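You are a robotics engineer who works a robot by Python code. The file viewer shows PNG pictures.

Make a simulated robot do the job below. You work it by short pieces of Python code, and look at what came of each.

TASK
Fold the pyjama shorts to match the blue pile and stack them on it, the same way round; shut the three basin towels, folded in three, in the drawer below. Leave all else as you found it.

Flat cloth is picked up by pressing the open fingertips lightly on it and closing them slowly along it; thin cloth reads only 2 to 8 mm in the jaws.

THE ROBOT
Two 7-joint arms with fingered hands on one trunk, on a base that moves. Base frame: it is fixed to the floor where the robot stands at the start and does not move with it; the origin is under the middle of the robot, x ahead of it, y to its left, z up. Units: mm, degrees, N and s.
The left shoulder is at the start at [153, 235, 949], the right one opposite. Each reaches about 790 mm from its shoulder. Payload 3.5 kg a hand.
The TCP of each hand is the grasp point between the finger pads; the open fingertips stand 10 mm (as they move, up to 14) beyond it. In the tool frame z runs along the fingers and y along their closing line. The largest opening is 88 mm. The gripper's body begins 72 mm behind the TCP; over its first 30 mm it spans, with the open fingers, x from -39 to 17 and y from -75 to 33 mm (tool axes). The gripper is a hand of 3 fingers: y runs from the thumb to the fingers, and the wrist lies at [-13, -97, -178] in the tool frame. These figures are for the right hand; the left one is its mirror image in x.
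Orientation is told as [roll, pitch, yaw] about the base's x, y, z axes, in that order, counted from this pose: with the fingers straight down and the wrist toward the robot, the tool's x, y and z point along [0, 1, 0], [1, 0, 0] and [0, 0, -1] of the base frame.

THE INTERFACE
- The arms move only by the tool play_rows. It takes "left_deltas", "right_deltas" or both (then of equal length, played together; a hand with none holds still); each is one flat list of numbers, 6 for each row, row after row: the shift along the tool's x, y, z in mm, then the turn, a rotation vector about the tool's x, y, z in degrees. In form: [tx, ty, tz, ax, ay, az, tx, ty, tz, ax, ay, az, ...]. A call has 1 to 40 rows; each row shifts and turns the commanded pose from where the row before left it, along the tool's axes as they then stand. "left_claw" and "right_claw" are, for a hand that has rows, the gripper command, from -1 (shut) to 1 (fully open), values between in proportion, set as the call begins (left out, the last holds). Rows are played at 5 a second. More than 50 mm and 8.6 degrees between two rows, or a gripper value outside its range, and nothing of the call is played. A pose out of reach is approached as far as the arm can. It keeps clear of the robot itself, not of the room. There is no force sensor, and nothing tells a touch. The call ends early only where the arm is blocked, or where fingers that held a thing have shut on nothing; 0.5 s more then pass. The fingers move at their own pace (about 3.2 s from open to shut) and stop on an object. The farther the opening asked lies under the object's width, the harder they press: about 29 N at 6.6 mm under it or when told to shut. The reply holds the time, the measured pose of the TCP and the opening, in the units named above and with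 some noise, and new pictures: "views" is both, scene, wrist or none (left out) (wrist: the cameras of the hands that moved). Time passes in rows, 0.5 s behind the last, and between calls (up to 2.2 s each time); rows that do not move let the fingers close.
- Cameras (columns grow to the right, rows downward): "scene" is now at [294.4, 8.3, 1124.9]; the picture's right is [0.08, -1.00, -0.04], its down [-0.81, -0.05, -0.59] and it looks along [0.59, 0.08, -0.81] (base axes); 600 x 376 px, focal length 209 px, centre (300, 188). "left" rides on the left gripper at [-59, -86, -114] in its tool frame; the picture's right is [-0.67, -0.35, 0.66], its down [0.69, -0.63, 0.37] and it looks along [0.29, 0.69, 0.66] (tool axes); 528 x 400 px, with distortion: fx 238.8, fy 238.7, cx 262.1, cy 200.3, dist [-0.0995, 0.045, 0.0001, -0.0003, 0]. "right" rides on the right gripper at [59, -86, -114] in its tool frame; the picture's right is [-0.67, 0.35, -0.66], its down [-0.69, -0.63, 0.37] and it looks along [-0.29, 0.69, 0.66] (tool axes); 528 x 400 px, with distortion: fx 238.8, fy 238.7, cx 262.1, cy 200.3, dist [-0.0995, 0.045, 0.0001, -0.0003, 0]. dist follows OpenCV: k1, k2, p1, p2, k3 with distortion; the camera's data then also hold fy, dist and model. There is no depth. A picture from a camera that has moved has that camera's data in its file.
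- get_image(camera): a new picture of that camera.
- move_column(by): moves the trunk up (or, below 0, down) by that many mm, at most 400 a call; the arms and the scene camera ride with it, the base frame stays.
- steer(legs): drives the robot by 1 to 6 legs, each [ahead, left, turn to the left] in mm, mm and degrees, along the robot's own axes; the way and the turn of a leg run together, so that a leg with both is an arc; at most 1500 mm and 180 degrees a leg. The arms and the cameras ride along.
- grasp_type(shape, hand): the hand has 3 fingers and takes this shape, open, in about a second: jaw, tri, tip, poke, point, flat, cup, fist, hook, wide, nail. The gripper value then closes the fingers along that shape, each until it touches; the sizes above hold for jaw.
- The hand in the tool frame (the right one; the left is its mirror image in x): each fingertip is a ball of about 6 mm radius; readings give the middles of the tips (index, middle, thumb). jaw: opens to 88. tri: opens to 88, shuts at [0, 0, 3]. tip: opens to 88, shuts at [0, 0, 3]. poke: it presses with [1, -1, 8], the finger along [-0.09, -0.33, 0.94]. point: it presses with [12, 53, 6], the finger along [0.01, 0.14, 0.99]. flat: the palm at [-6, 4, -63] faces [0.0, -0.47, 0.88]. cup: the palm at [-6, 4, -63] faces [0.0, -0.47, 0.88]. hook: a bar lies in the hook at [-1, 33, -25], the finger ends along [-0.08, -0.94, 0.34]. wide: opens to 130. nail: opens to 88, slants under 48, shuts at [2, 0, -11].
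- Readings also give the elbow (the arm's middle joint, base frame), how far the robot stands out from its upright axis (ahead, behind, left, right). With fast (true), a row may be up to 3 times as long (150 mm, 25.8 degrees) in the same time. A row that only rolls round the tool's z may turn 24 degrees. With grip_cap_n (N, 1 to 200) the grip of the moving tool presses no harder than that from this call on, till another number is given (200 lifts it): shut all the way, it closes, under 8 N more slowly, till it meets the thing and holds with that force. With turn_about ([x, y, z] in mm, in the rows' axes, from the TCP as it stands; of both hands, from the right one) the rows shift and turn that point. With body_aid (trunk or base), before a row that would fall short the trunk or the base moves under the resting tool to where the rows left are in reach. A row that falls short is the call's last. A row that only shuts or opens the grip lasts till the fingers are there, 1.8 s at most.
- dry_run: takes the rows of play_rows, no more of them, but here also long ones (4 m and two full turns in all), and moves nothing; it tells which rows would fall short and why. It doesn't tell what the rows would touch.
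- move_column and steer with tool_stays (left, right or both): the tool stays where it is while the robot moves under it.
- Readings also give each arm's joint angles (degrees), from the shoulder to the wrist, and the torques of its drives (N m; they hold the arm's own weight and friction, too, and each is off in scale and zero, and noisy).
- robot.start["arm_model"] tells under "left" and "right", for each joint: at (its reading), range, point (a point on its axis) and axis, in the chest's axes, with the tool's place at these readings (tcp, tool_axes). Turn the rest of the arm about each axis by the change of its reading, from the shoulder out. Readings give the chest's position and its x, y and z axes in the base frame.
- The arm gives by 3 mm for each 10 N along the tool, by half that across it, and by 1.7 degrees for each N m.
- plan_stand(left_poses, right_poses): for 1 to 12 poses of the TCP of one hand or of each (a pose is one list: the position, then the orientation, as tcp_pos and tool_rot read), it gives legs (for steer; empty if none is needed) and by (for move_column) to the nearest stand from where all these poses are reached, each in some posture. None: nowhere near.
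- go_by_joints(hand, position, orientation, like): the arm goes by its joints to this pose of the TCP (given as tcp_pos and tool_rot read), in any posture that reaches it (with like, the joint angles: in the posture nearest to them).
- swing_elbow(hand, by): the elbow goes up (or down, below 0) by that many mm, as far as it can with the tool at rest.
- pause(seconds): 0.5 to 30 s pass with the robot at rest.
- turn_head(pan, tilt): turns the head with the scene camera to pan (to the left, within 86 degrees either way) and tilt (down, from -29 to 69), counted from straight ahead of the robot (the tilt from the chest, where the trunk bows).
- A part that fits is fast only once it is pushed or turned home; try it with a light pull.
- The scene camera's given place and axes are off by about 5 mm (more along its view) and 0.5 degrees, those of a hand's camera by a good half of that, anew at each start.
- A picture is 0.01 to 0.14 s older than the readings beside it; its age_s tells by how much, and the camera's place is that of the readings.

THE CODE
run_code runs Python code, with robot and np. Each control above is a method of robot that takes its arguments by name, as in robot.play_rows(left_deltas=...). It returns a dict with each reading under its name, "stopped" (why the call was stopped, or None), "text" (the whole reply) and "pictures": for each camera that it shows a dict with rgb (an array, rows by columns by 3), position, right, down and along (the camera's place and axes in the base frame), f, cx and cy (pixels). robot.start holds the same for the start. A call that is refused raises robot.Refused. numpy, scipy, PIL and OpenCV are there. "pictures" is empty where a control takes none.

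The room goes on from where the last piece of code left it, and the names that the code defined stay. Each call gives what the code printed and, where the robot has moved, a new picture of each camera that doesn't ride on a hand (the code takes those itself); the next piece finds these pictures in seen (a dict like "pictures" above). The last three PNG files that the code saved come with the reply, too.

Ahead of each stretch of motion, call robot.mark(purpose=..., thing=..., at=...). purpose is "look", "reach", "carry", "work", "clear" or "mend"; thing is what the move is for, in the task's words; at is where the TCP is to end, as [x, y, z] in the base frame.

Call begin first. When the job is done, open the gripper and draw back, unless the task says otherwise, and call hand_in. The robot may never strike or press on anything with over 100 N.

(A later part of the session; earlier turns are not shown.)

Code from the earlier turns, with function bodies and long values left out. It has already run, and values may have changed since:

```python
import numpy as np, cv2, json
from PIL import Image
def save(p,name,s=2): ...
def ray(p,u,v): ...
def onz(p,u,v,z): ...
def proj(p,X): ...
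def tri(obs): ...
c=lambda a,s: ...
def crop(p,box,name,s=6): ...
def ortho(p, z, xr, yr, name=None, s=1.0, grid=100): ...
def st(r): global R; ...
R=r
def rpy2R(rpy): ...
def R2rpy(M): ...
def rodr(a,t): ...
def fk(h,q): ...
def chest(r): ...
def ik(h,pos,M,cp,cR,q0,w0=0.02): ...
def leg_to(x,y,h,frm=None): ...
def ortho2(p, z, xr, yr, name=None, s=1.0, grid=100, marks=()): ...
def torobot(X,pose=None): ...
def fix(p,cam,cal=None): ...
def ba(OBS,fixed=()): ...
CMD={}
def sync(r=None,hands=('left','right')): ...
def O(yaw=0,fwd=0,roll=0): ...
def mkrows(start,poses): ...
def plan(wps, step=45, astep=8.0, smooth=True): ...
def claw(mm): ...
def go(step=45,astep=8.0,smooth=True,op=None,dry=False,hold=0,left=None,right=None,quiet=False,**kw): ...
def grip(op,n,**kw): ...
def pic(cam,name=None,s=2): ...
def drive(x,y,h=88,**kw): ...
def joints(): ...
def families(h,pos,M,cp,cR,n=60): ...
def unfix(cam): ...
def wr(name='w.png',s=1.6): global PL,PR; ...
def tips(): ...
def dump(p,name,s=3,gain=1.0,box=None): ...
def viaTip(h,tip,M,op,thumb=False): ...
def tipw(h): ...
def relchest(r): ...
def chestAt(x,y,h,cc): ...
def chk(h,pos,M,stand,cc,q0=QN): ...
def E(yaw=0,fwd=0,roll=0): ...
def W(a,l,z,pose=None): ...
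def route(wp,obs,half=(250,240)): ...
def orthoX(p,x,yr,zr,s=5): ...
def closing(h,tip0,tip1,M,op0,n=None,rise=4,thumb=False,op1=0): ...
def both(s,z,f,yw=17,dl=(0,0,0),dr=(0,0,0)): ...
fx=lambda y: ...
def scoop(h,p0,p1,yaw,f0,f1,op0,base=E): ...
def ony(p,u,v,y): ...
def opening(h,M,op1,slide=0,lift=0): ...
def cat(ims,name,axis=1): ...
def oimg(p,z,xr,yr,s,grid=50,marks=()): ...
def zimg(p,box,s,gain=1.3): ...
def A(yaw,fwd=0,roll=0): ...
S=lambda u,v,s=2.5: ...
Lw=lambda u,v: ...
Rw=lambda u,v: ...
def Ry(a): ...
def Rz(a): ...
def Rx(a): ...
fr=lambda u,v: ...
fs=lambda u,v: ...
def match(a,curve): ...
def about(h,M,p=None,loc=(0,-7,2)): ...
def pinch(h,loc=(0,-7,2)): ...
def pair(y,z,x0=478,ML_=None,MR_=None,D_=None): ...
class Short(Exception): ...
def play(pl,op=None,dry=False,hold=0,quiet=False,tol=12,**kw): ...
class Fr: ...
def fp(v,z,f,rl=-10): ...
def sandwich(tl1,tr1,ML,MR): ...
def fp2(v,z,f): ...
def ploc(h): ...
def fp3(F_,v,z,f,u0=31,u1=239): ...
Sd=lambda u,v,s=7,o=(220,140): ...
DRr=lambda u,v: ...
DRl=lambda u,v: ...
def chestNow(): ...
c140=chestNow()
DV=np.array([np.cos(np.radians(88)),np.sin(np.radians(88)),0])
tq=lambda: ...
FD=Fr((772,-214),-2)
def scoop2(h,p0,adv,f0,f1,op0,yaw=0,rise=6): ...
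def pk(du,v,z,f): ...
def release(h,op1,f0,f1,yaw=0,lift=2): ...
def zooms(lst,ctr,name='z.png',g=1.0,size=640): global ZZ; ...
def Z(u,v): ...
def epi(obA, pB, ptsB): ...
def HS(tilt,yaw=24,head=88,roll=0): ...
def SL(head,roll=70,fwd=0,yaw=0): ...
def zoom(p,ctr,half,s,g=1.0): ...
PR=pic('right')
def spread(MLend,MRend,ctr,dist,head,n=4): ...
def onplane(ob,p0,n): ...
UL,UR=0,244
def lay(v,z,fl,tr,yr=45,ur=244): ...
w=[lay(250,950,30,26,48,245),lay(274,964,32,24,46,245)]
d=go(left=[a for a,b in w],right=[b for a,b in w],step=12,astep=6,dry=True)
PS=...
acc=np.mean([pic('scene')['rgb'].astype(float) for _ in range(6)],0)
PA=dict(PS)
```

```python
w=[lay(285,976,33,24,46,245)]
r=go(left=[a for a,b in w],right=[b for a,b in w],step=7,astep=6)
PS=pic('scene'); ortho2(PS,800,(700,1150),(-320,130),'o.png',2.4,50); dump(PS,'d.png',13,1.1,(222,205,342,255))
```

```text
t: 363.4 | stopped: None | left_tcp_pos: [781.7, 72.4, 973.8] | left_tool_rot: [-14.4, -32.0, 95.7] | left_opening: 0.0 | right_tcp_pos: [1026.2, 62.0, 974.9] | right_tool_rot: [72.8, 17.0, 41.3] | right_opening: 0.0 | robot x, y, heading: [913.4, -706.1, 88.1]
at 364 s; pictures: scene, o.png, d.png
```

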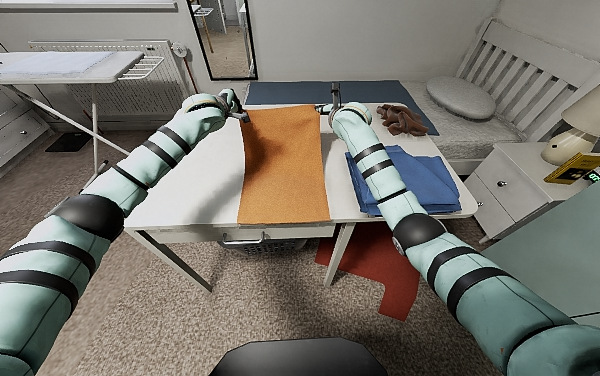

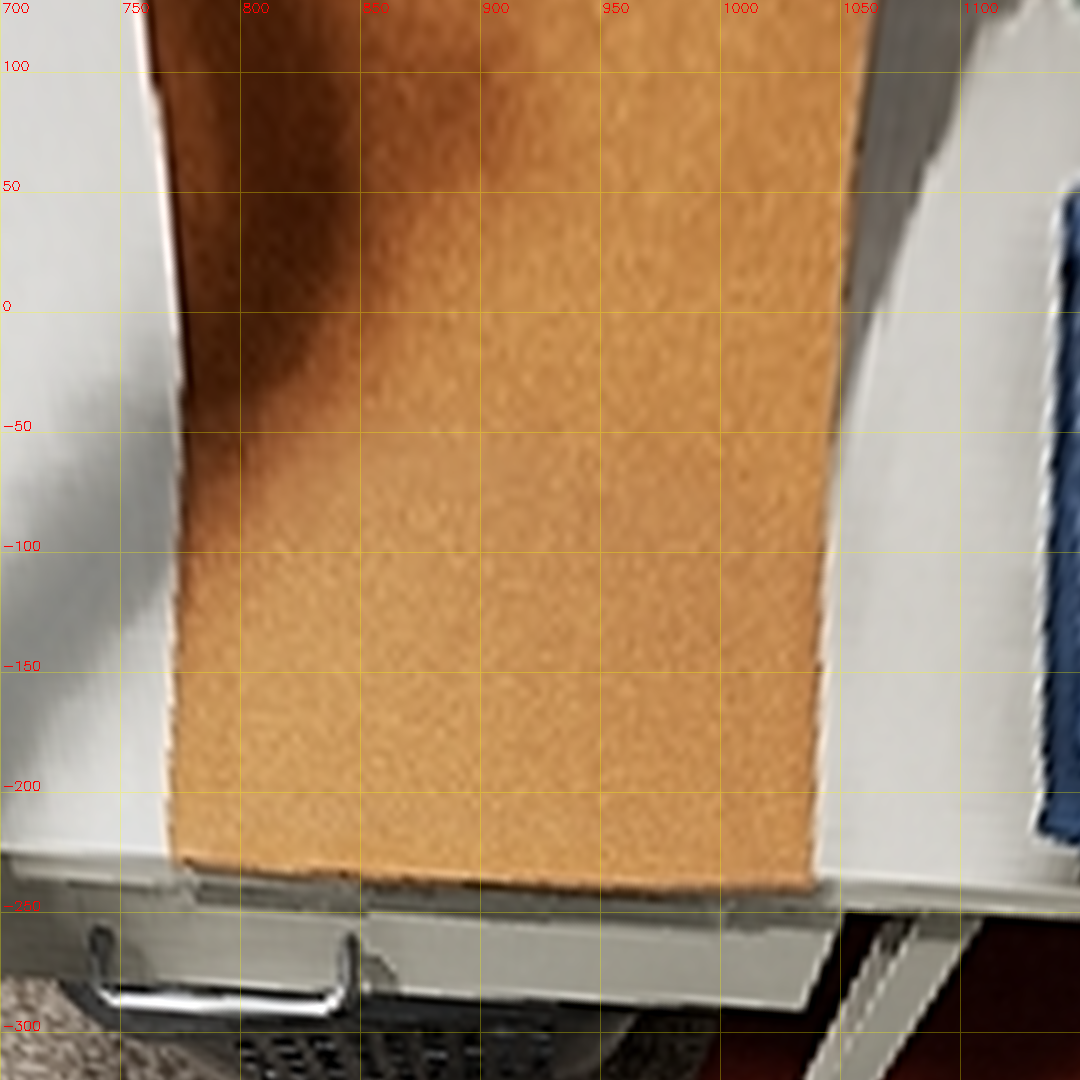

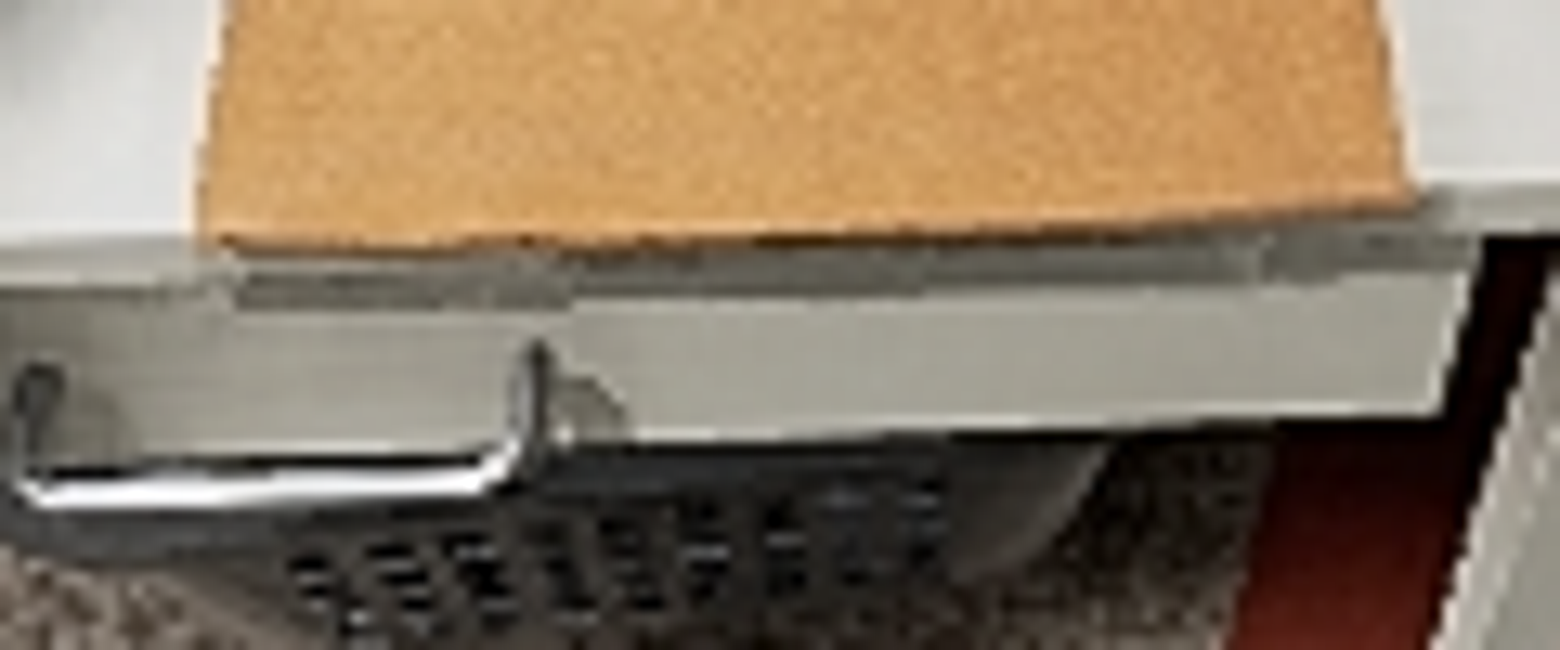

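```python
def lay2(vl,zl,fl,vr,zr,tr,yr): return (FD(UL,vl,zl),SL(88,10,fl)),(FD(245,vr,zr),HS(tr,yr,88))
w=[lay2(278,930,33,276,932,26,45),lay2(258,900,32,258,905,28,44),lay2(213,866,30,220,874,31,42),lay2(163,824,27,182,842,34,40)]
d=go(left=[a for a,b in w],right=[b for a,b in w],step=16,astep=6,dry=True)
if 'every row' in d['text']:
    robot.mark(purpose='work',thing='orange basin towel',at=[float(x) for x in w[-1][0][0]])
    r=go(left=[a for a,b in w],right=[b for a,b in w],step=15,astep=6); joints(); tips()
    PS=pic('scene','s.png',2.5); wr('w.png'); ortho2(PS,804,(700,1150),(-320,130),'o.png',2.4,50)
```

```text
DRY 13 every row is in reach
left fingertips at the last pose, as now bent (base frame): [[784.0, -48.0, 822.0], [769.0, -49.0, 820.0], [777.0, -54.0, 818.0]]
right fingertips at the last pose, as now bent (base frame): [[1020.0, -37.0, 845.0], [1023.0, -40.0, 828.0], [1025.0, -39.0, 839.0]]
t: 367.4 | stopped: None | left_tcp_pos: [777.2, -50.3, 822.1] | left_tool_rot: [-11.1, -26.5, 93.0] | left_opening: 0.0 | right_tcp_pos: [1022.1, -40.0, 841.2] | right_tool_rot: [62.4, 21.1, 32.8] | right_opening: 0.0 | robot x, y, heading: [913.4, -706.1, 88.1]
[[44.7, 36.9, -39.1, 92.1, 16.0, -58.2, 83.3], [41.7, 12.4, -19.8, 85.9, 15.7, -70.4, 142.8]] [[546.0, -431.0, 926.0], [1187.0, -462.0, 876.0]] [-199.0, 255.0]
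tips [[-6.3, 1.2, 2.5], [8.3, -0.5, 1.6], [1.0, -5.7, 2.1]] [[4.8, -2.8, 2.3], [-10.3, 6.0, 3.8], [-0.7, 3.2, -1.0]]
at 367 s; pictures: scene, s.png, w.png, o.png
```

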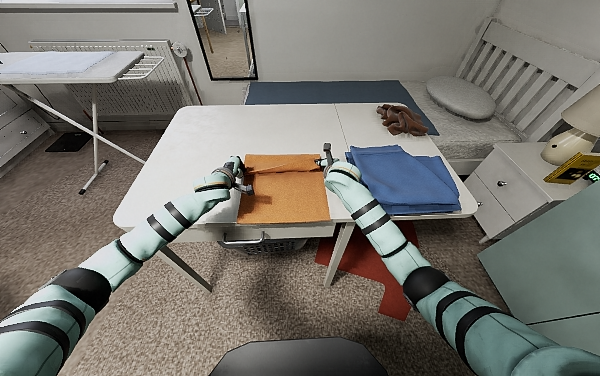

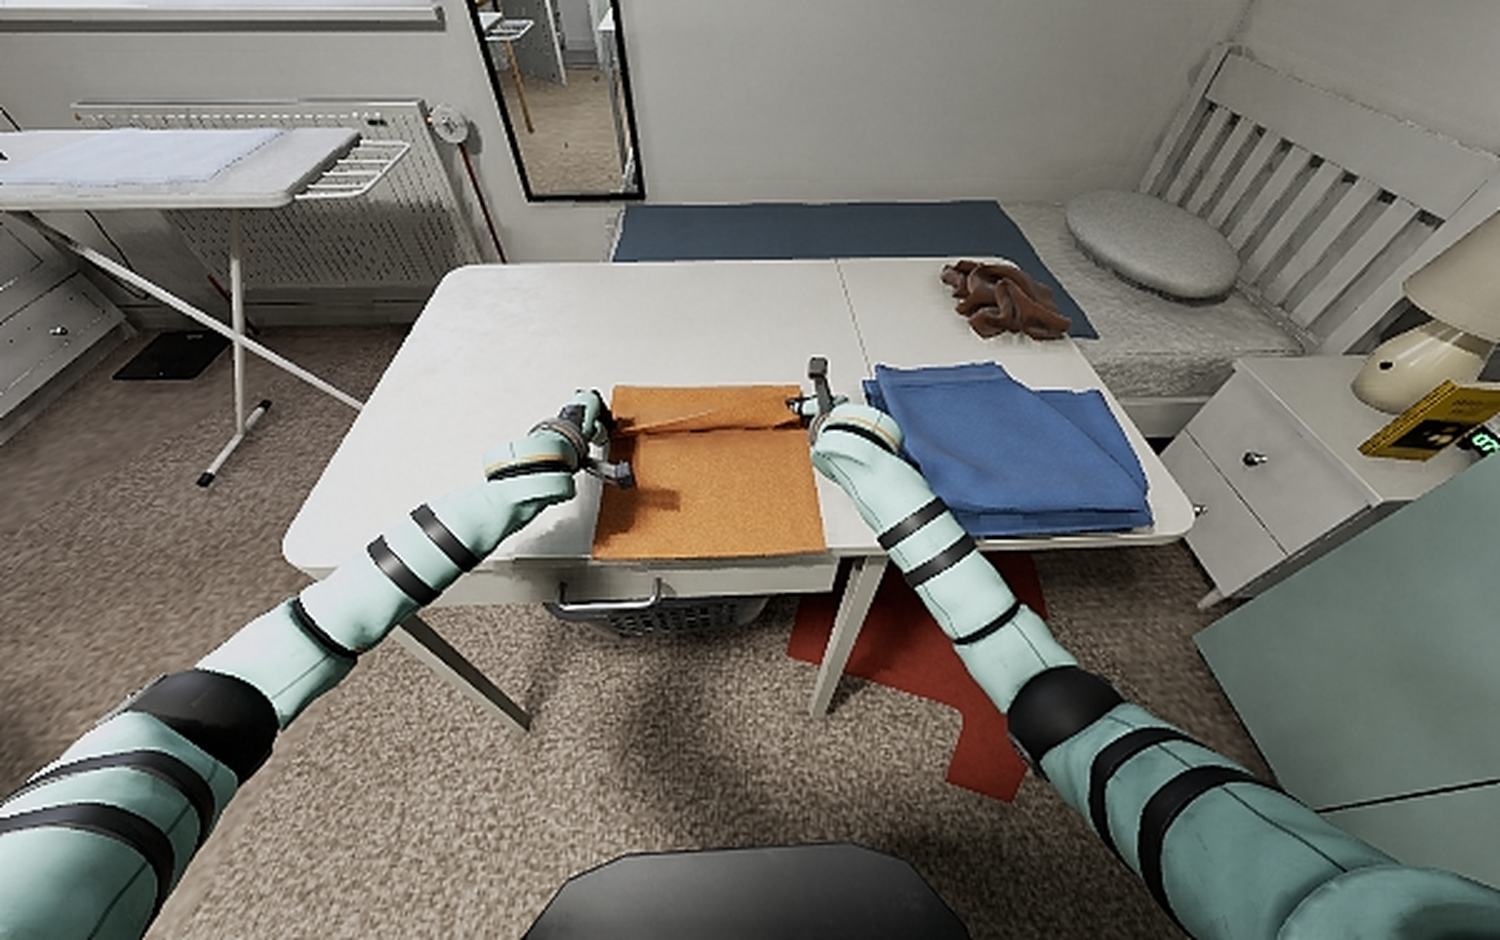

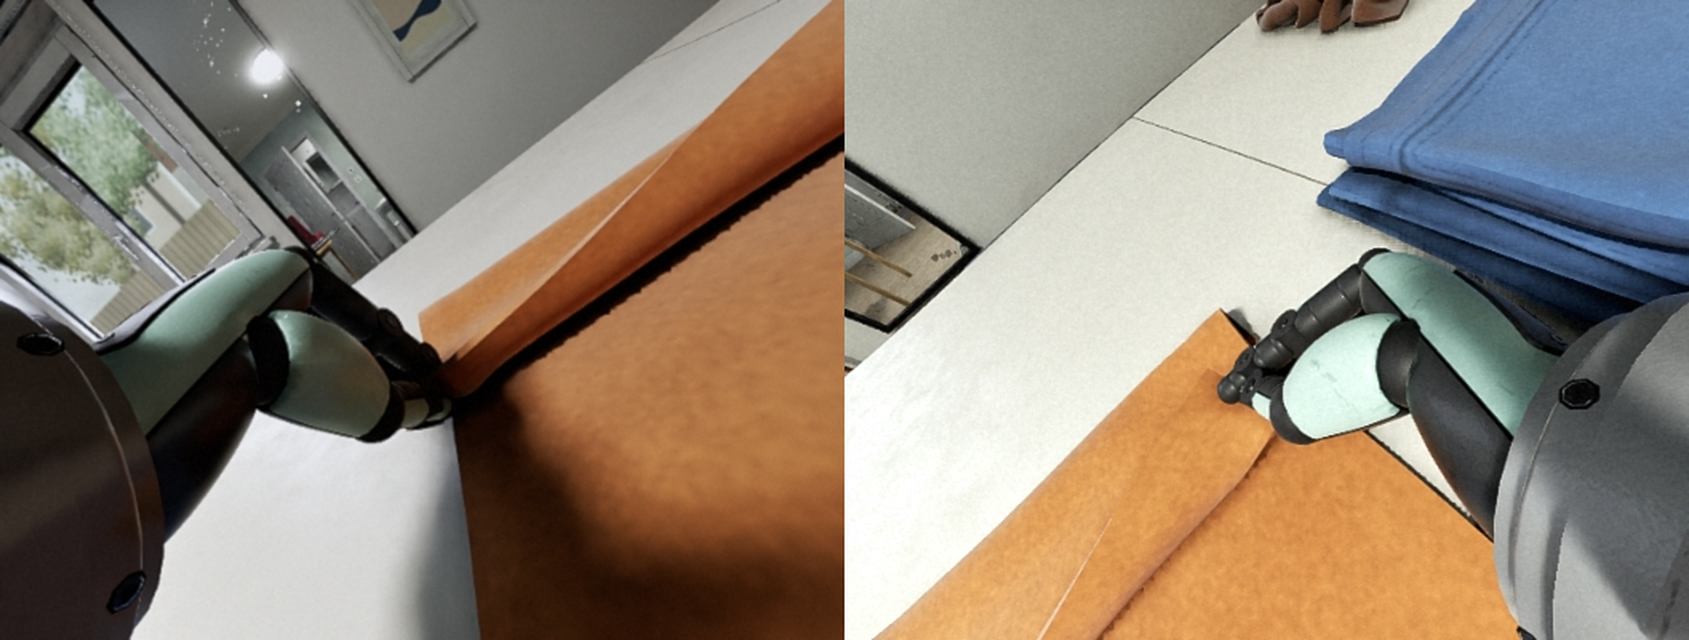

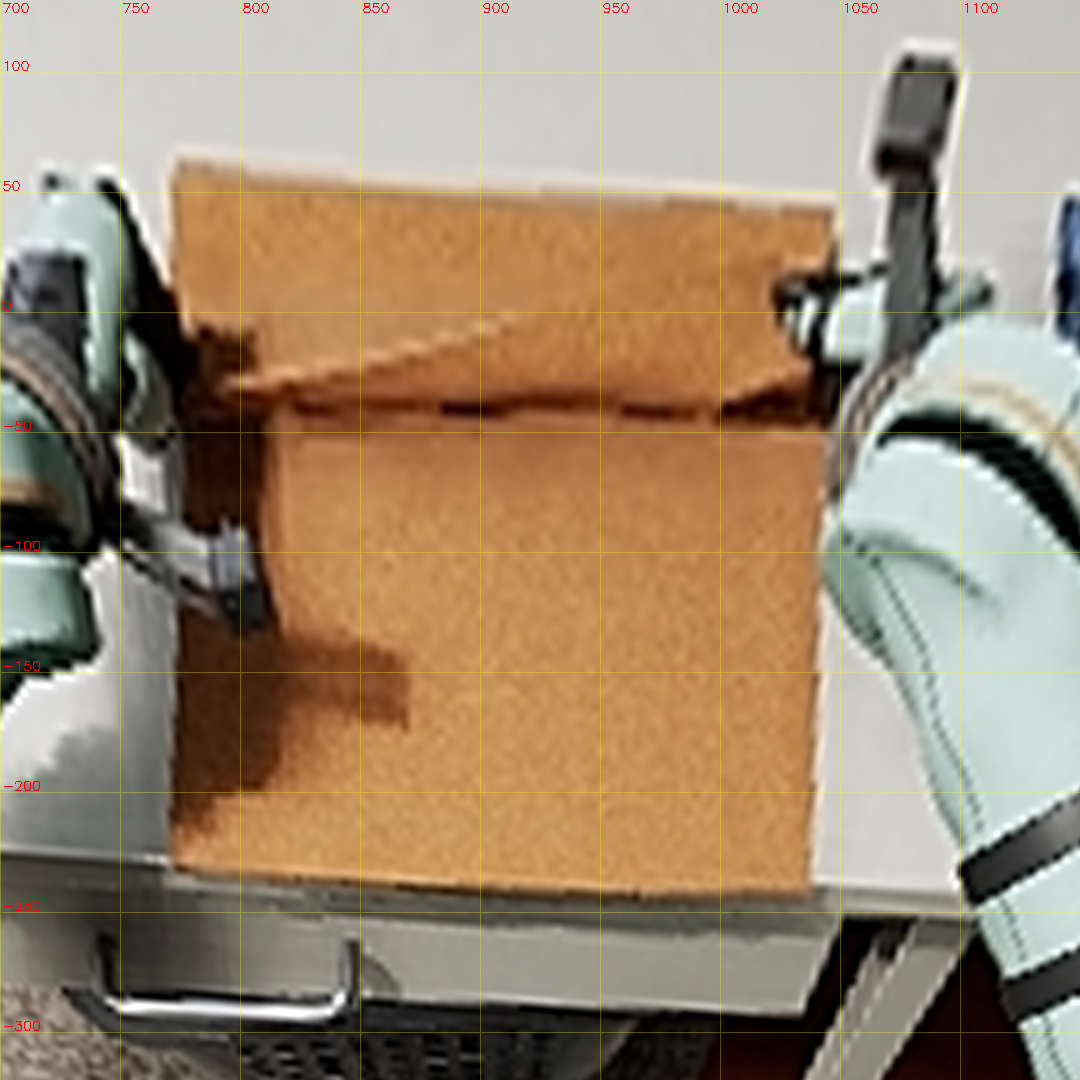

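```python
pl0,ML0=CMD['left']; pr0,MR0=CMD['right']
robot.mark(purpose='clear',thing='orange basin towel',at=[float(x) for x in FD(25,-10,850)])
pl={'left':[(pl0-DV*d+[dx,0,z],ML0) for d,dx,z in ((1,0,1),(3,0,3),(6,0,5),(10,0,7),(16,-1,9),(25,-3,12),(38,-5,17),(54,-6,26))],
    'right':[(pr0-DV*d+[dx,0,z],MR0) for d,dx,z in ((1,0,0),(3,0,0),(6,1,0),(10,3,1),(16,7,3),(25,12,7),(38,17,13),(54,19,24))]}
r=play(pl,op={'left':34,'right':30}); tips()
PS=pic('scene'); wr('w.png'); ortho2(PS,806,(700,1150),(-320,130),'o.png',2.4,50)
```

```text
t: 370.1 | stopped: None | left_tcp_pos: [769.7, -104.0, 848.5] | left_tool_rot: [-11.1, -26.5, 93.0] | left_opening: 34.4 | right_tcp_pos: [1039.2, -93.7, 864.5] | right_tool_rot: [62.3, 21.1, 32.8] | right_opening: 30.7 | robot x, y, heading: [913.4, -706.1, 88.1]
tips [[-5.0, 23.7, 2.0], [9.2, 23.4, 3.8], [0.1, -23.6, 3.1]] [[5.5, 21.4, 3.2], [-9.6, 21.0, 4.5], [0.7, -21.2, 2.0]]
at 370 s; pictures: scene, w.png, o.png
```

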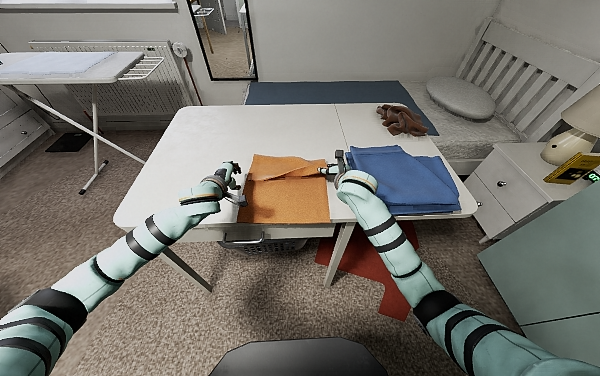

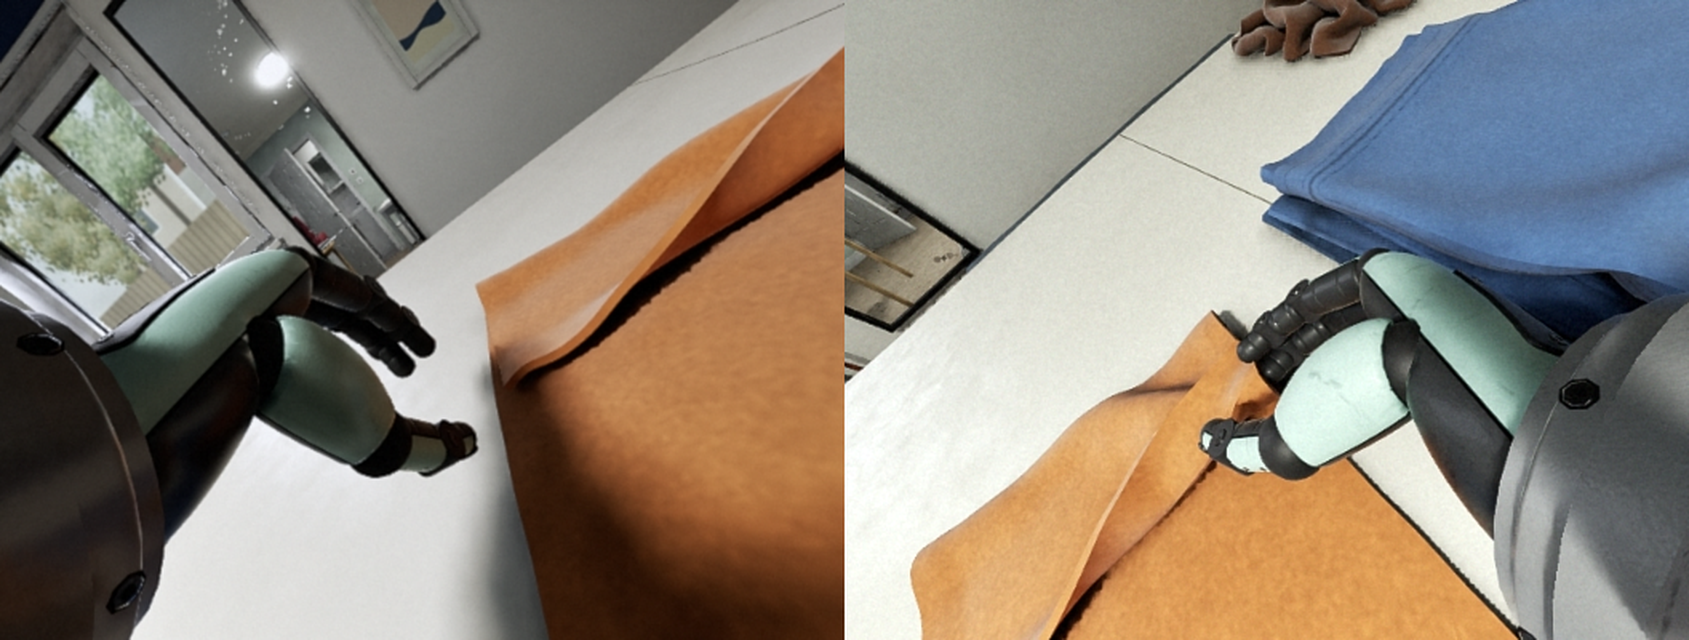

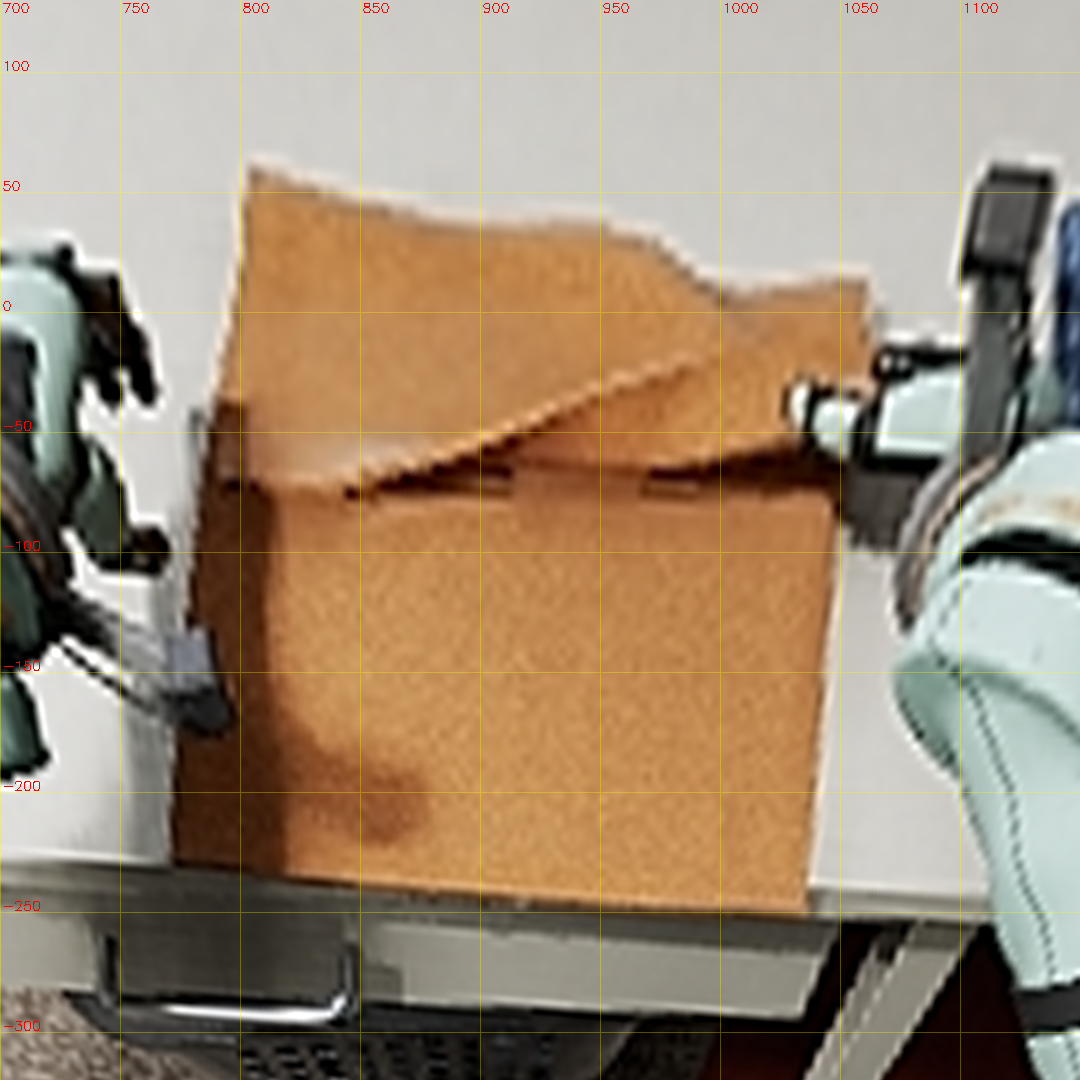

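```python
acc=np.mean([pic('right')['rgb'].astype(float) for _ in range(4)],0)
a=(255*(acc[180:310,200:330]/255.)**0.55).astype(np.uint8); a=np.asarray(Image.fromarray(a).resize((1040,1040),Image.LANCZOS))
acc=np.mean([pic('scene')['rgb'].astype(float) for _ in range(4)],0)
b=(255*(acc[140:200,295:355]/255.)**0.7).astype(np.uint8); b=np.asarray(Image.fromarray(b).resize((1040,1040),Image.LANCZOS))
Image.fromarray(np.hstack([a,b])).save('z.png'); print(tipw('right')); print(R['text'])
```

```text
[[1054.1  -77.7  860. ]
 [1052.7  -85.6  847.1]
 [1021.3 -102.7  871.8]]
t: 370.1
left_tcp_pos: [769.7, -104.0, 848.5]
left_tool_rot: [-11.1, -26.5, 93.0]
left_opening: 34.4
left_shape: jaw
left_fingertips: [[-5.0, 23.7, 2.0], [9.2, 23.4, 3.8], [0.1, -23.6, 3.1]]
left_joint angles: [38.4, 41.3, -36.2, 108.3, 19.7, -69.0, 86.2]
left_joint torques: [9.55, 4.43, 5.17, 3.62, -0.29, 0.15, 0.01]
left_elbow: [518.0, -460.0, 921.0]
right_tcp_pos: [1039.2, -93.7, 864.5]
right_tool_rot: [62.3, 21.1, 32.8]
right_opening: 30.7
right_shape: jaw
right_fingertips: [[5.5, 21.4, 3.2], [-9.6, 21.0, 4.5], [0.7, -21.2, 2.0]]
right_joint angles: [33.5, 13.6, -17.8, 102.9, 19.8, -81.4, 143.0]
right_joint torques: [10.76, 1.37, 2.27, 5.04, -0.21, 0.27, 0.03]
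right_elbow: [1202.0, -500.0, 855.0]
left joints allow a turn about the tool's z of: [320.0, -100.0]
right joints allow a turn about the tool's z of: [60.0, -80.0]
trunk travel left (down, up): [-199.0, 255.0]
robot x, y, heading: [913.4, -706.1, 88.1]
stands out: [640.0, 260.0, 480.0, 350.0]
chest position: [912.7, -683.4, 1120.9]
chest axes: [[0.0327, 0.984, -0.1752], [-0.9995, 0.0331, -0.0004], [0.0054, 0.1751, 0.9845]]
head pan, tilt: [-3.0, 39.9]
at 370 s; pictures: none, as the robot has not moved
```

View z.png

```text
The path z.png is not an absolute path, it should start with `/`. Maybe you meant /z.png?
```

```python
Image.fromarray(np.hstack([a,b])).resize((1800,900),Image.LANCZOS).save('z3.png')
```

```text
at 370 s; pictures: z3.png
```

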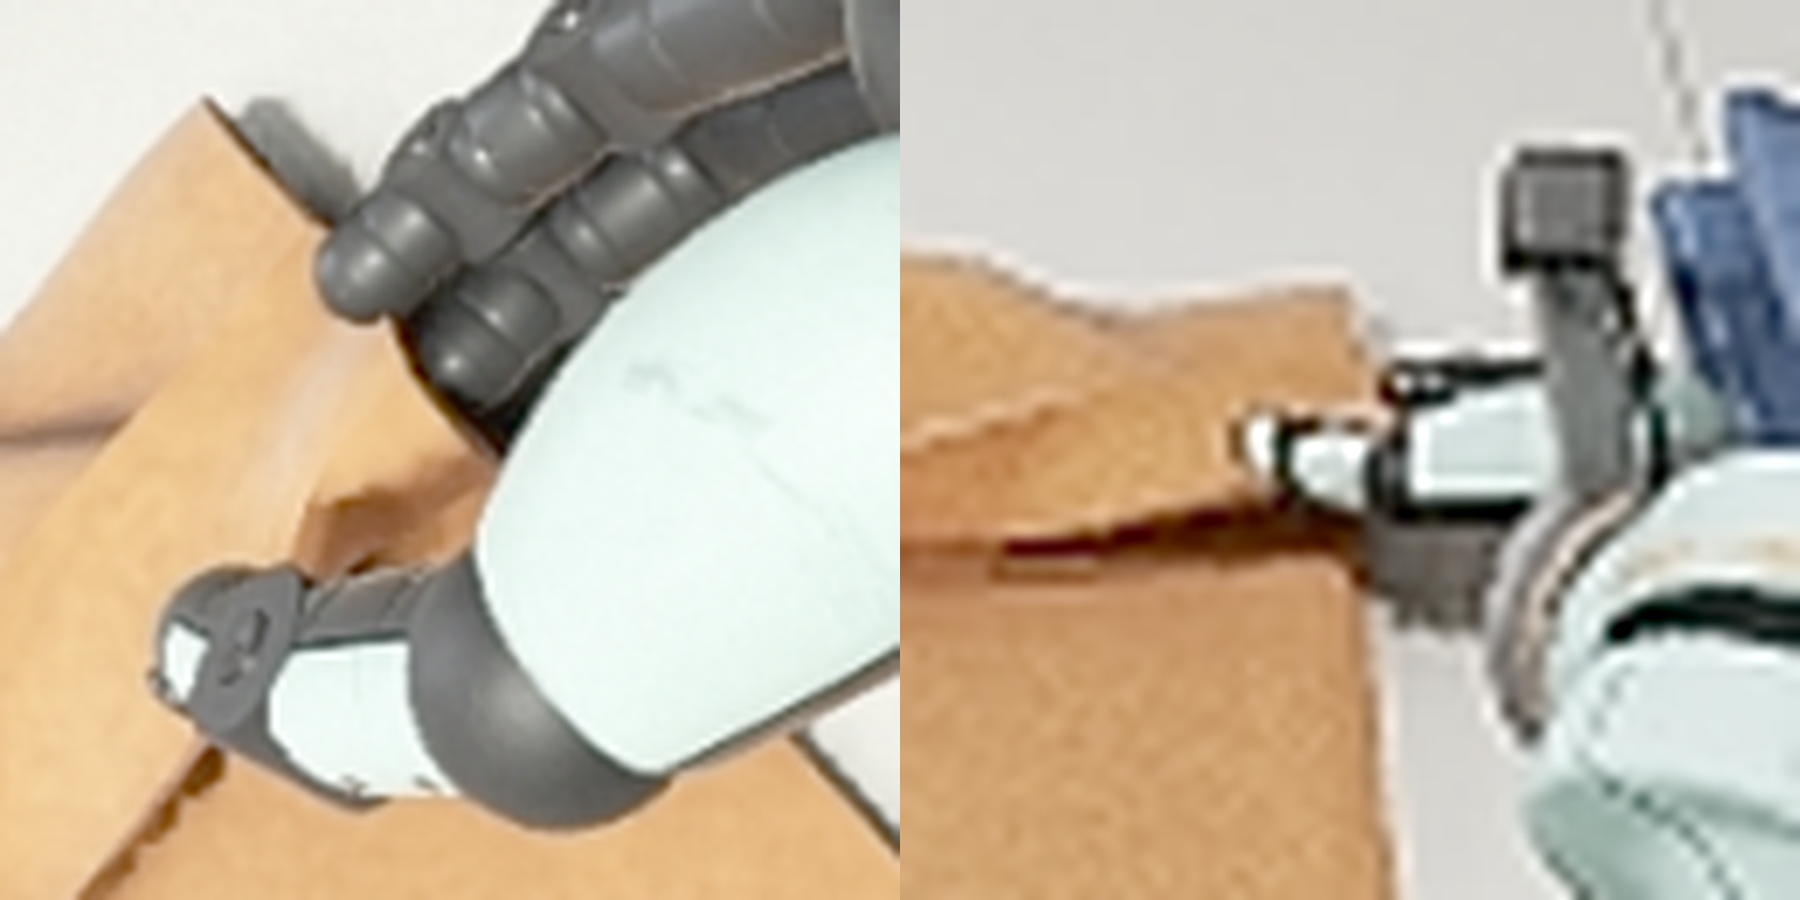

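```python
PS=pic('scene'); PL=pic('left'); PR=pic('right')
def crop(p,box,s,g=1.0):
    a=(255*(p['rgb'][box[1]:box[3],box[0]:box[2]]/255.)**g).astype(np.uint8); return np.asarray(Image.fromarray(a).resize((int((box[2]-box[0])*s),int((box[3]-box[1])*s)),Image.LANCZOS))
Image.fromarray(crop(PR,(20,160,340,400),5,1.2)).save('r.png'); Image.fromarray(crop(PL,(278,10,528,270),5,0.9)).save('l.png'); Image.fromarray(crop(PS,(230,140,350,230),13,1.1)).save('d.png')
```

```text
at 370 s; pictures: r.png, l.png, d.png
```

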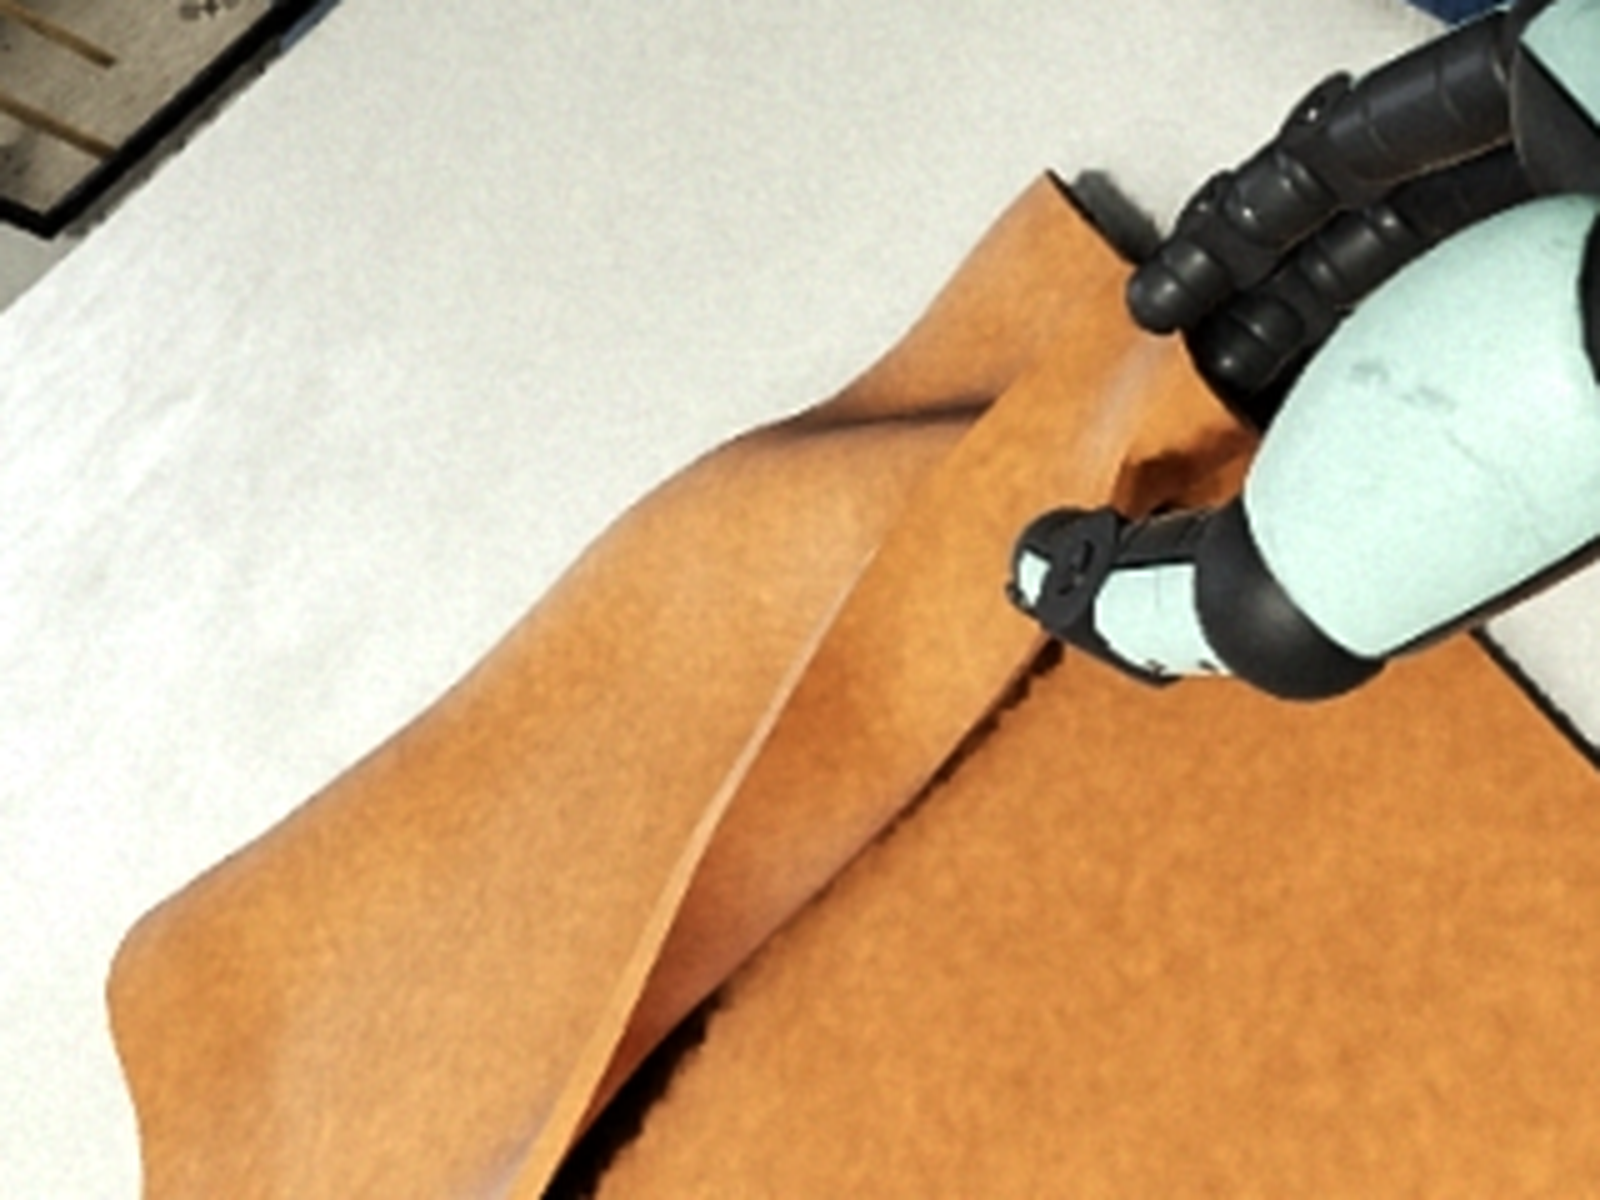

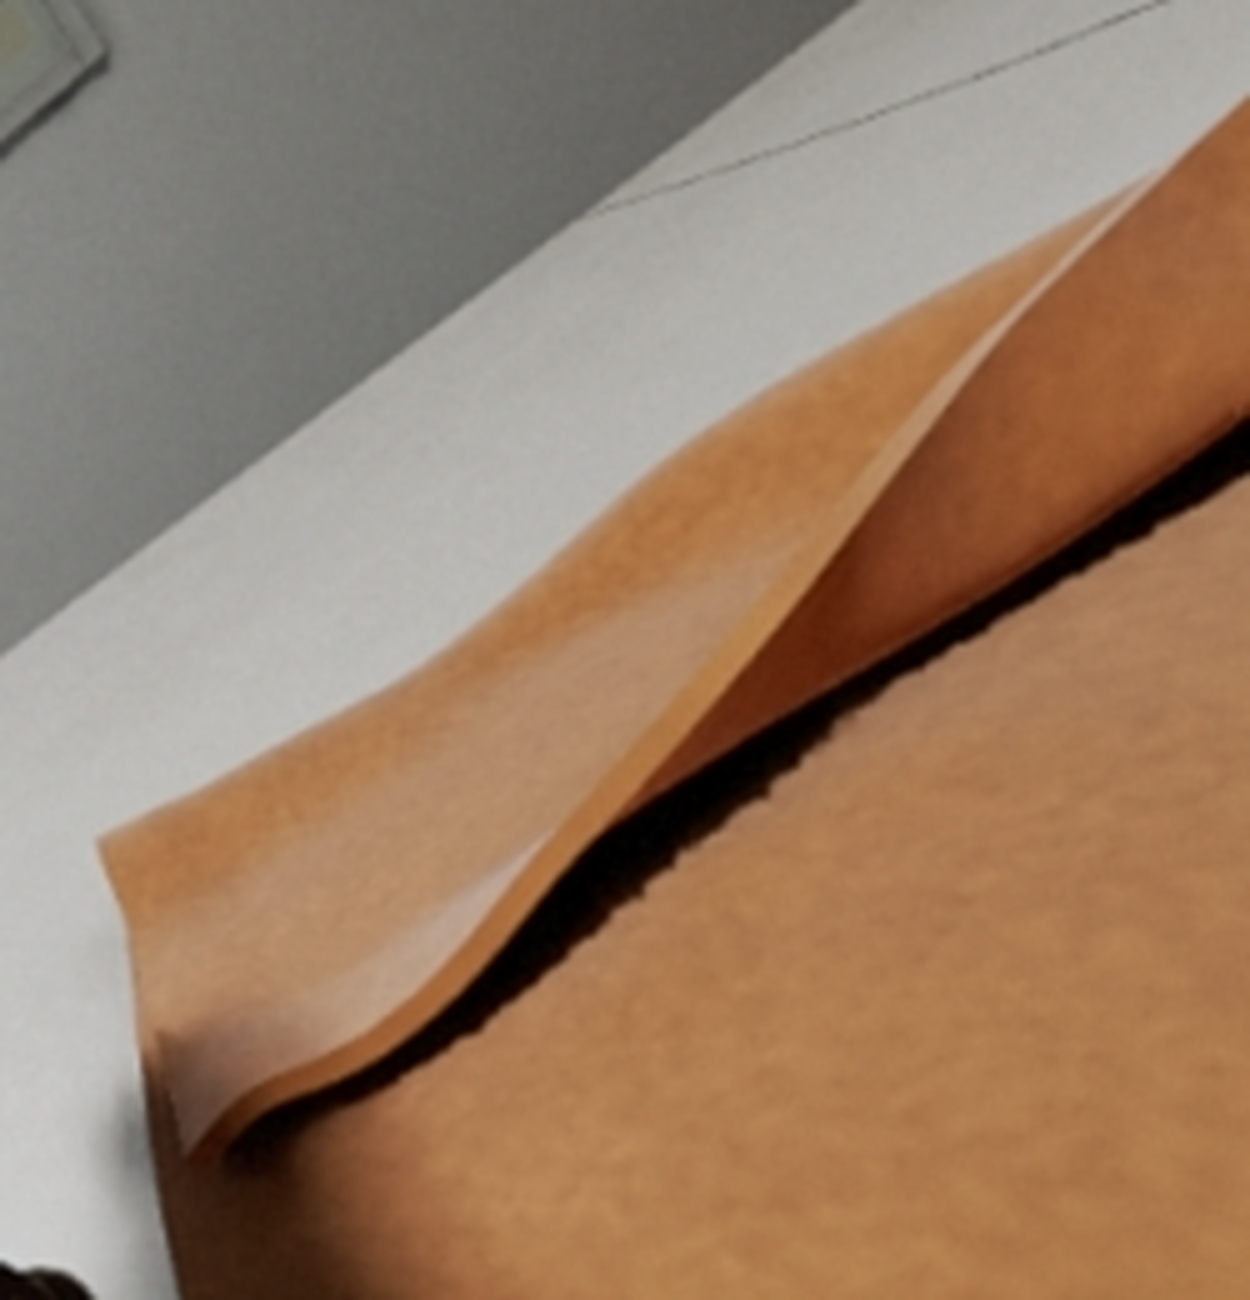

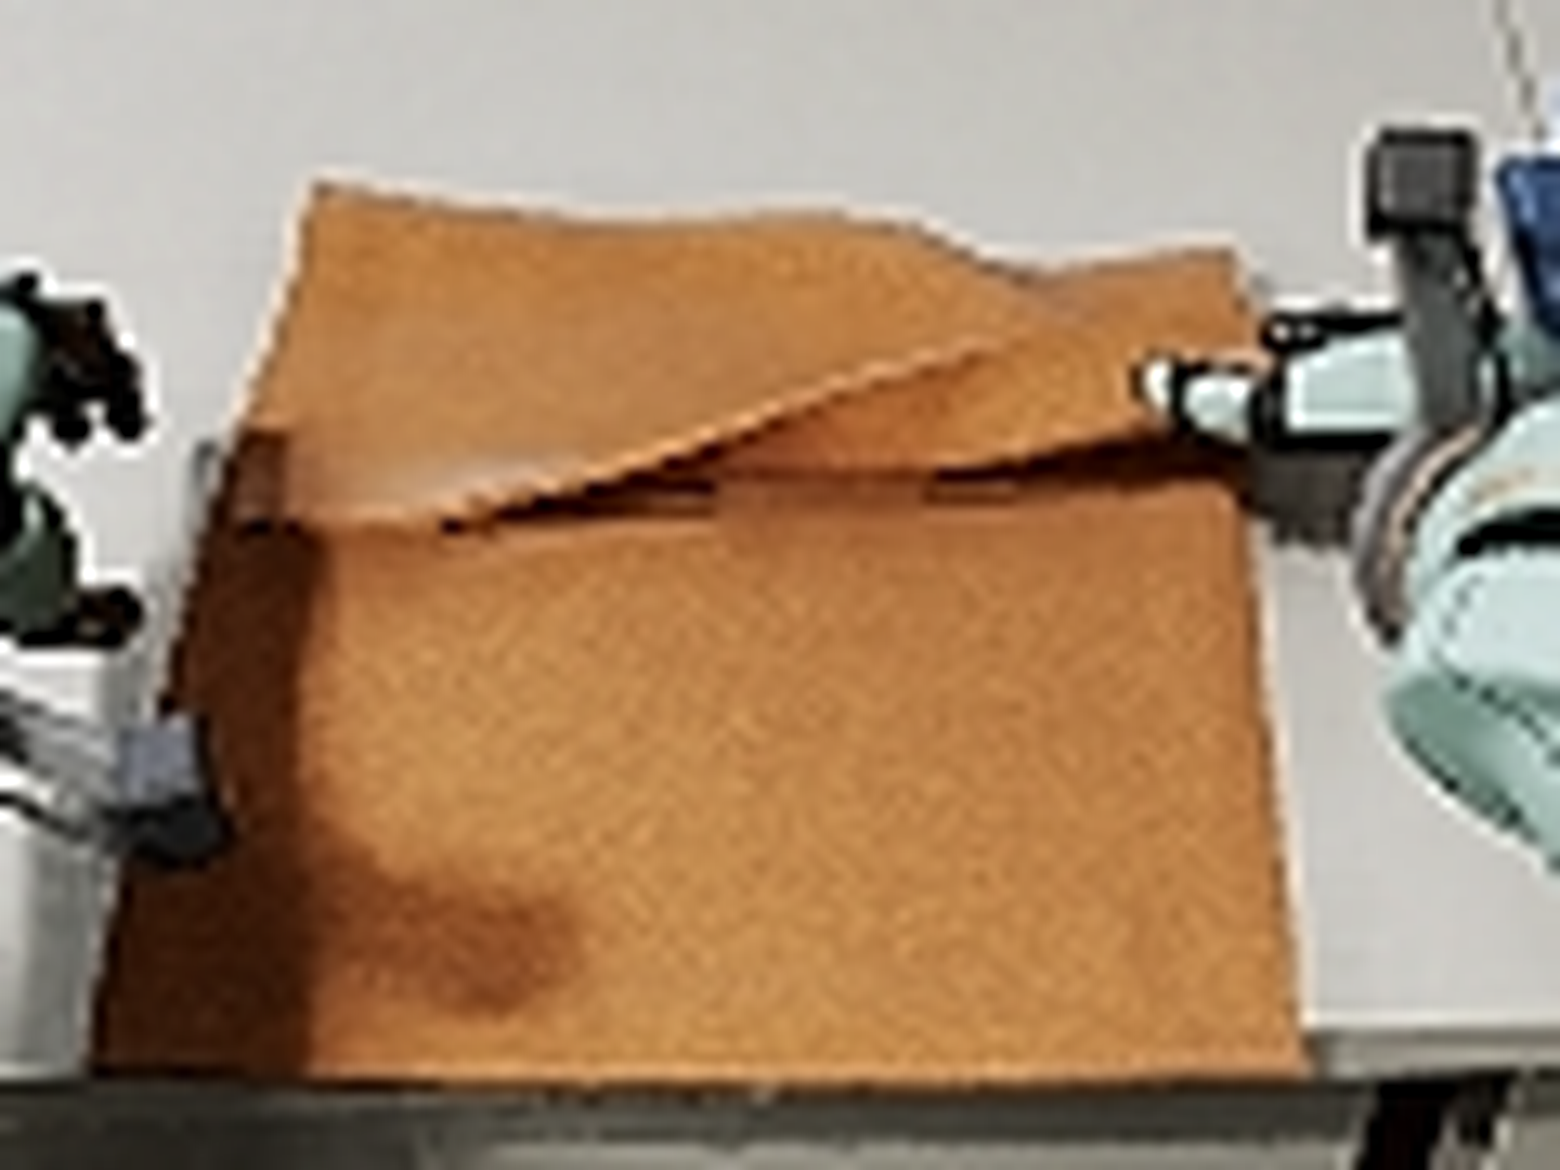

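```python
MR0=CMD['right'][1]
w=[(np.array([1042,-40,886.]),HS(30,42,88)),(np.array([1046,12,893.]),HS(28,43,88)),(np.array([1045,-16,864.]),HS(30,42,88)),(np.array([1043,-46,836.]),HS(31,40,88))]
d=go(right=w,step=15,dry=True)
q=np.array(R['right_joint angles'])
for a_ in w: q=chk('right',*a_,R['robot x, y, heading'],c140,q)
robot.mark(purpose='mend',thing='orange basin towel',at=[1043,-46,836])
r=go(right=w,step=14); joints()
PS=pic('scene'); wr('w.png'); ortho2(PS,806,(700,1150),(-320,130),'o.png',2.4,50)
```

```text
DRY 13 every row is in reach
right fingertips at the last pose, as now bent (base frame): [[1057.0, -29.0, 831.0], [1056.0, -36.0, 818.0], [1023.0, -55.0, 841.0]]
right [1042.  -40.  886.] err 0 [ 42.  16. -18.  91.  20. -70. 140.] elb [1206. -461.  881.] wr [1083. -218.  973.]
right [1046.   12.  893.] err 0 [ 50.  17. -18.  76.  20. -59. 136.] elb [1202. -426.  911.] wr [1090. -169.  974.]
right [1045.  -16.  864.] err 0 [ 45.  16. -19.  81.  17. -62. 138.] elb [1204. -449.  890.] wr [1086. -194.  951.]
right [1043.  -46.  836.] err 0 [ 39.  14. -20.  86.  12. -64. 141.] elb [1201. -477.  868.] wr [1077. -224.  927.]
t: 373.6 | stopped: None | left_tcp_pos: [769.3, -103.9, 848.8] | left_tool_rot: [-11.1, -26.5, 93.0] | left_opening: 34.4 | right_tcp_pos: [1042.0, -45.5, 834.7] | right_tool_rot: [65.3, 19.6, 33.5] | right_opening: 30.0 | robot x, y, heading: [913.4, -706.1, 88.1]
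[[38.3, 41.4, -36.2, 108.3, 19.8, -69.0, 86.1], [37.9, 13.9, -19.0, 87.7, 12.4, -64.5, 141.2]] [[517.0, -460.0, 921.0], [1199.0, -479.0, 867.0]] [-199.0, 255.0]
at 374 s; pictures: scene, w.png, o.png
```

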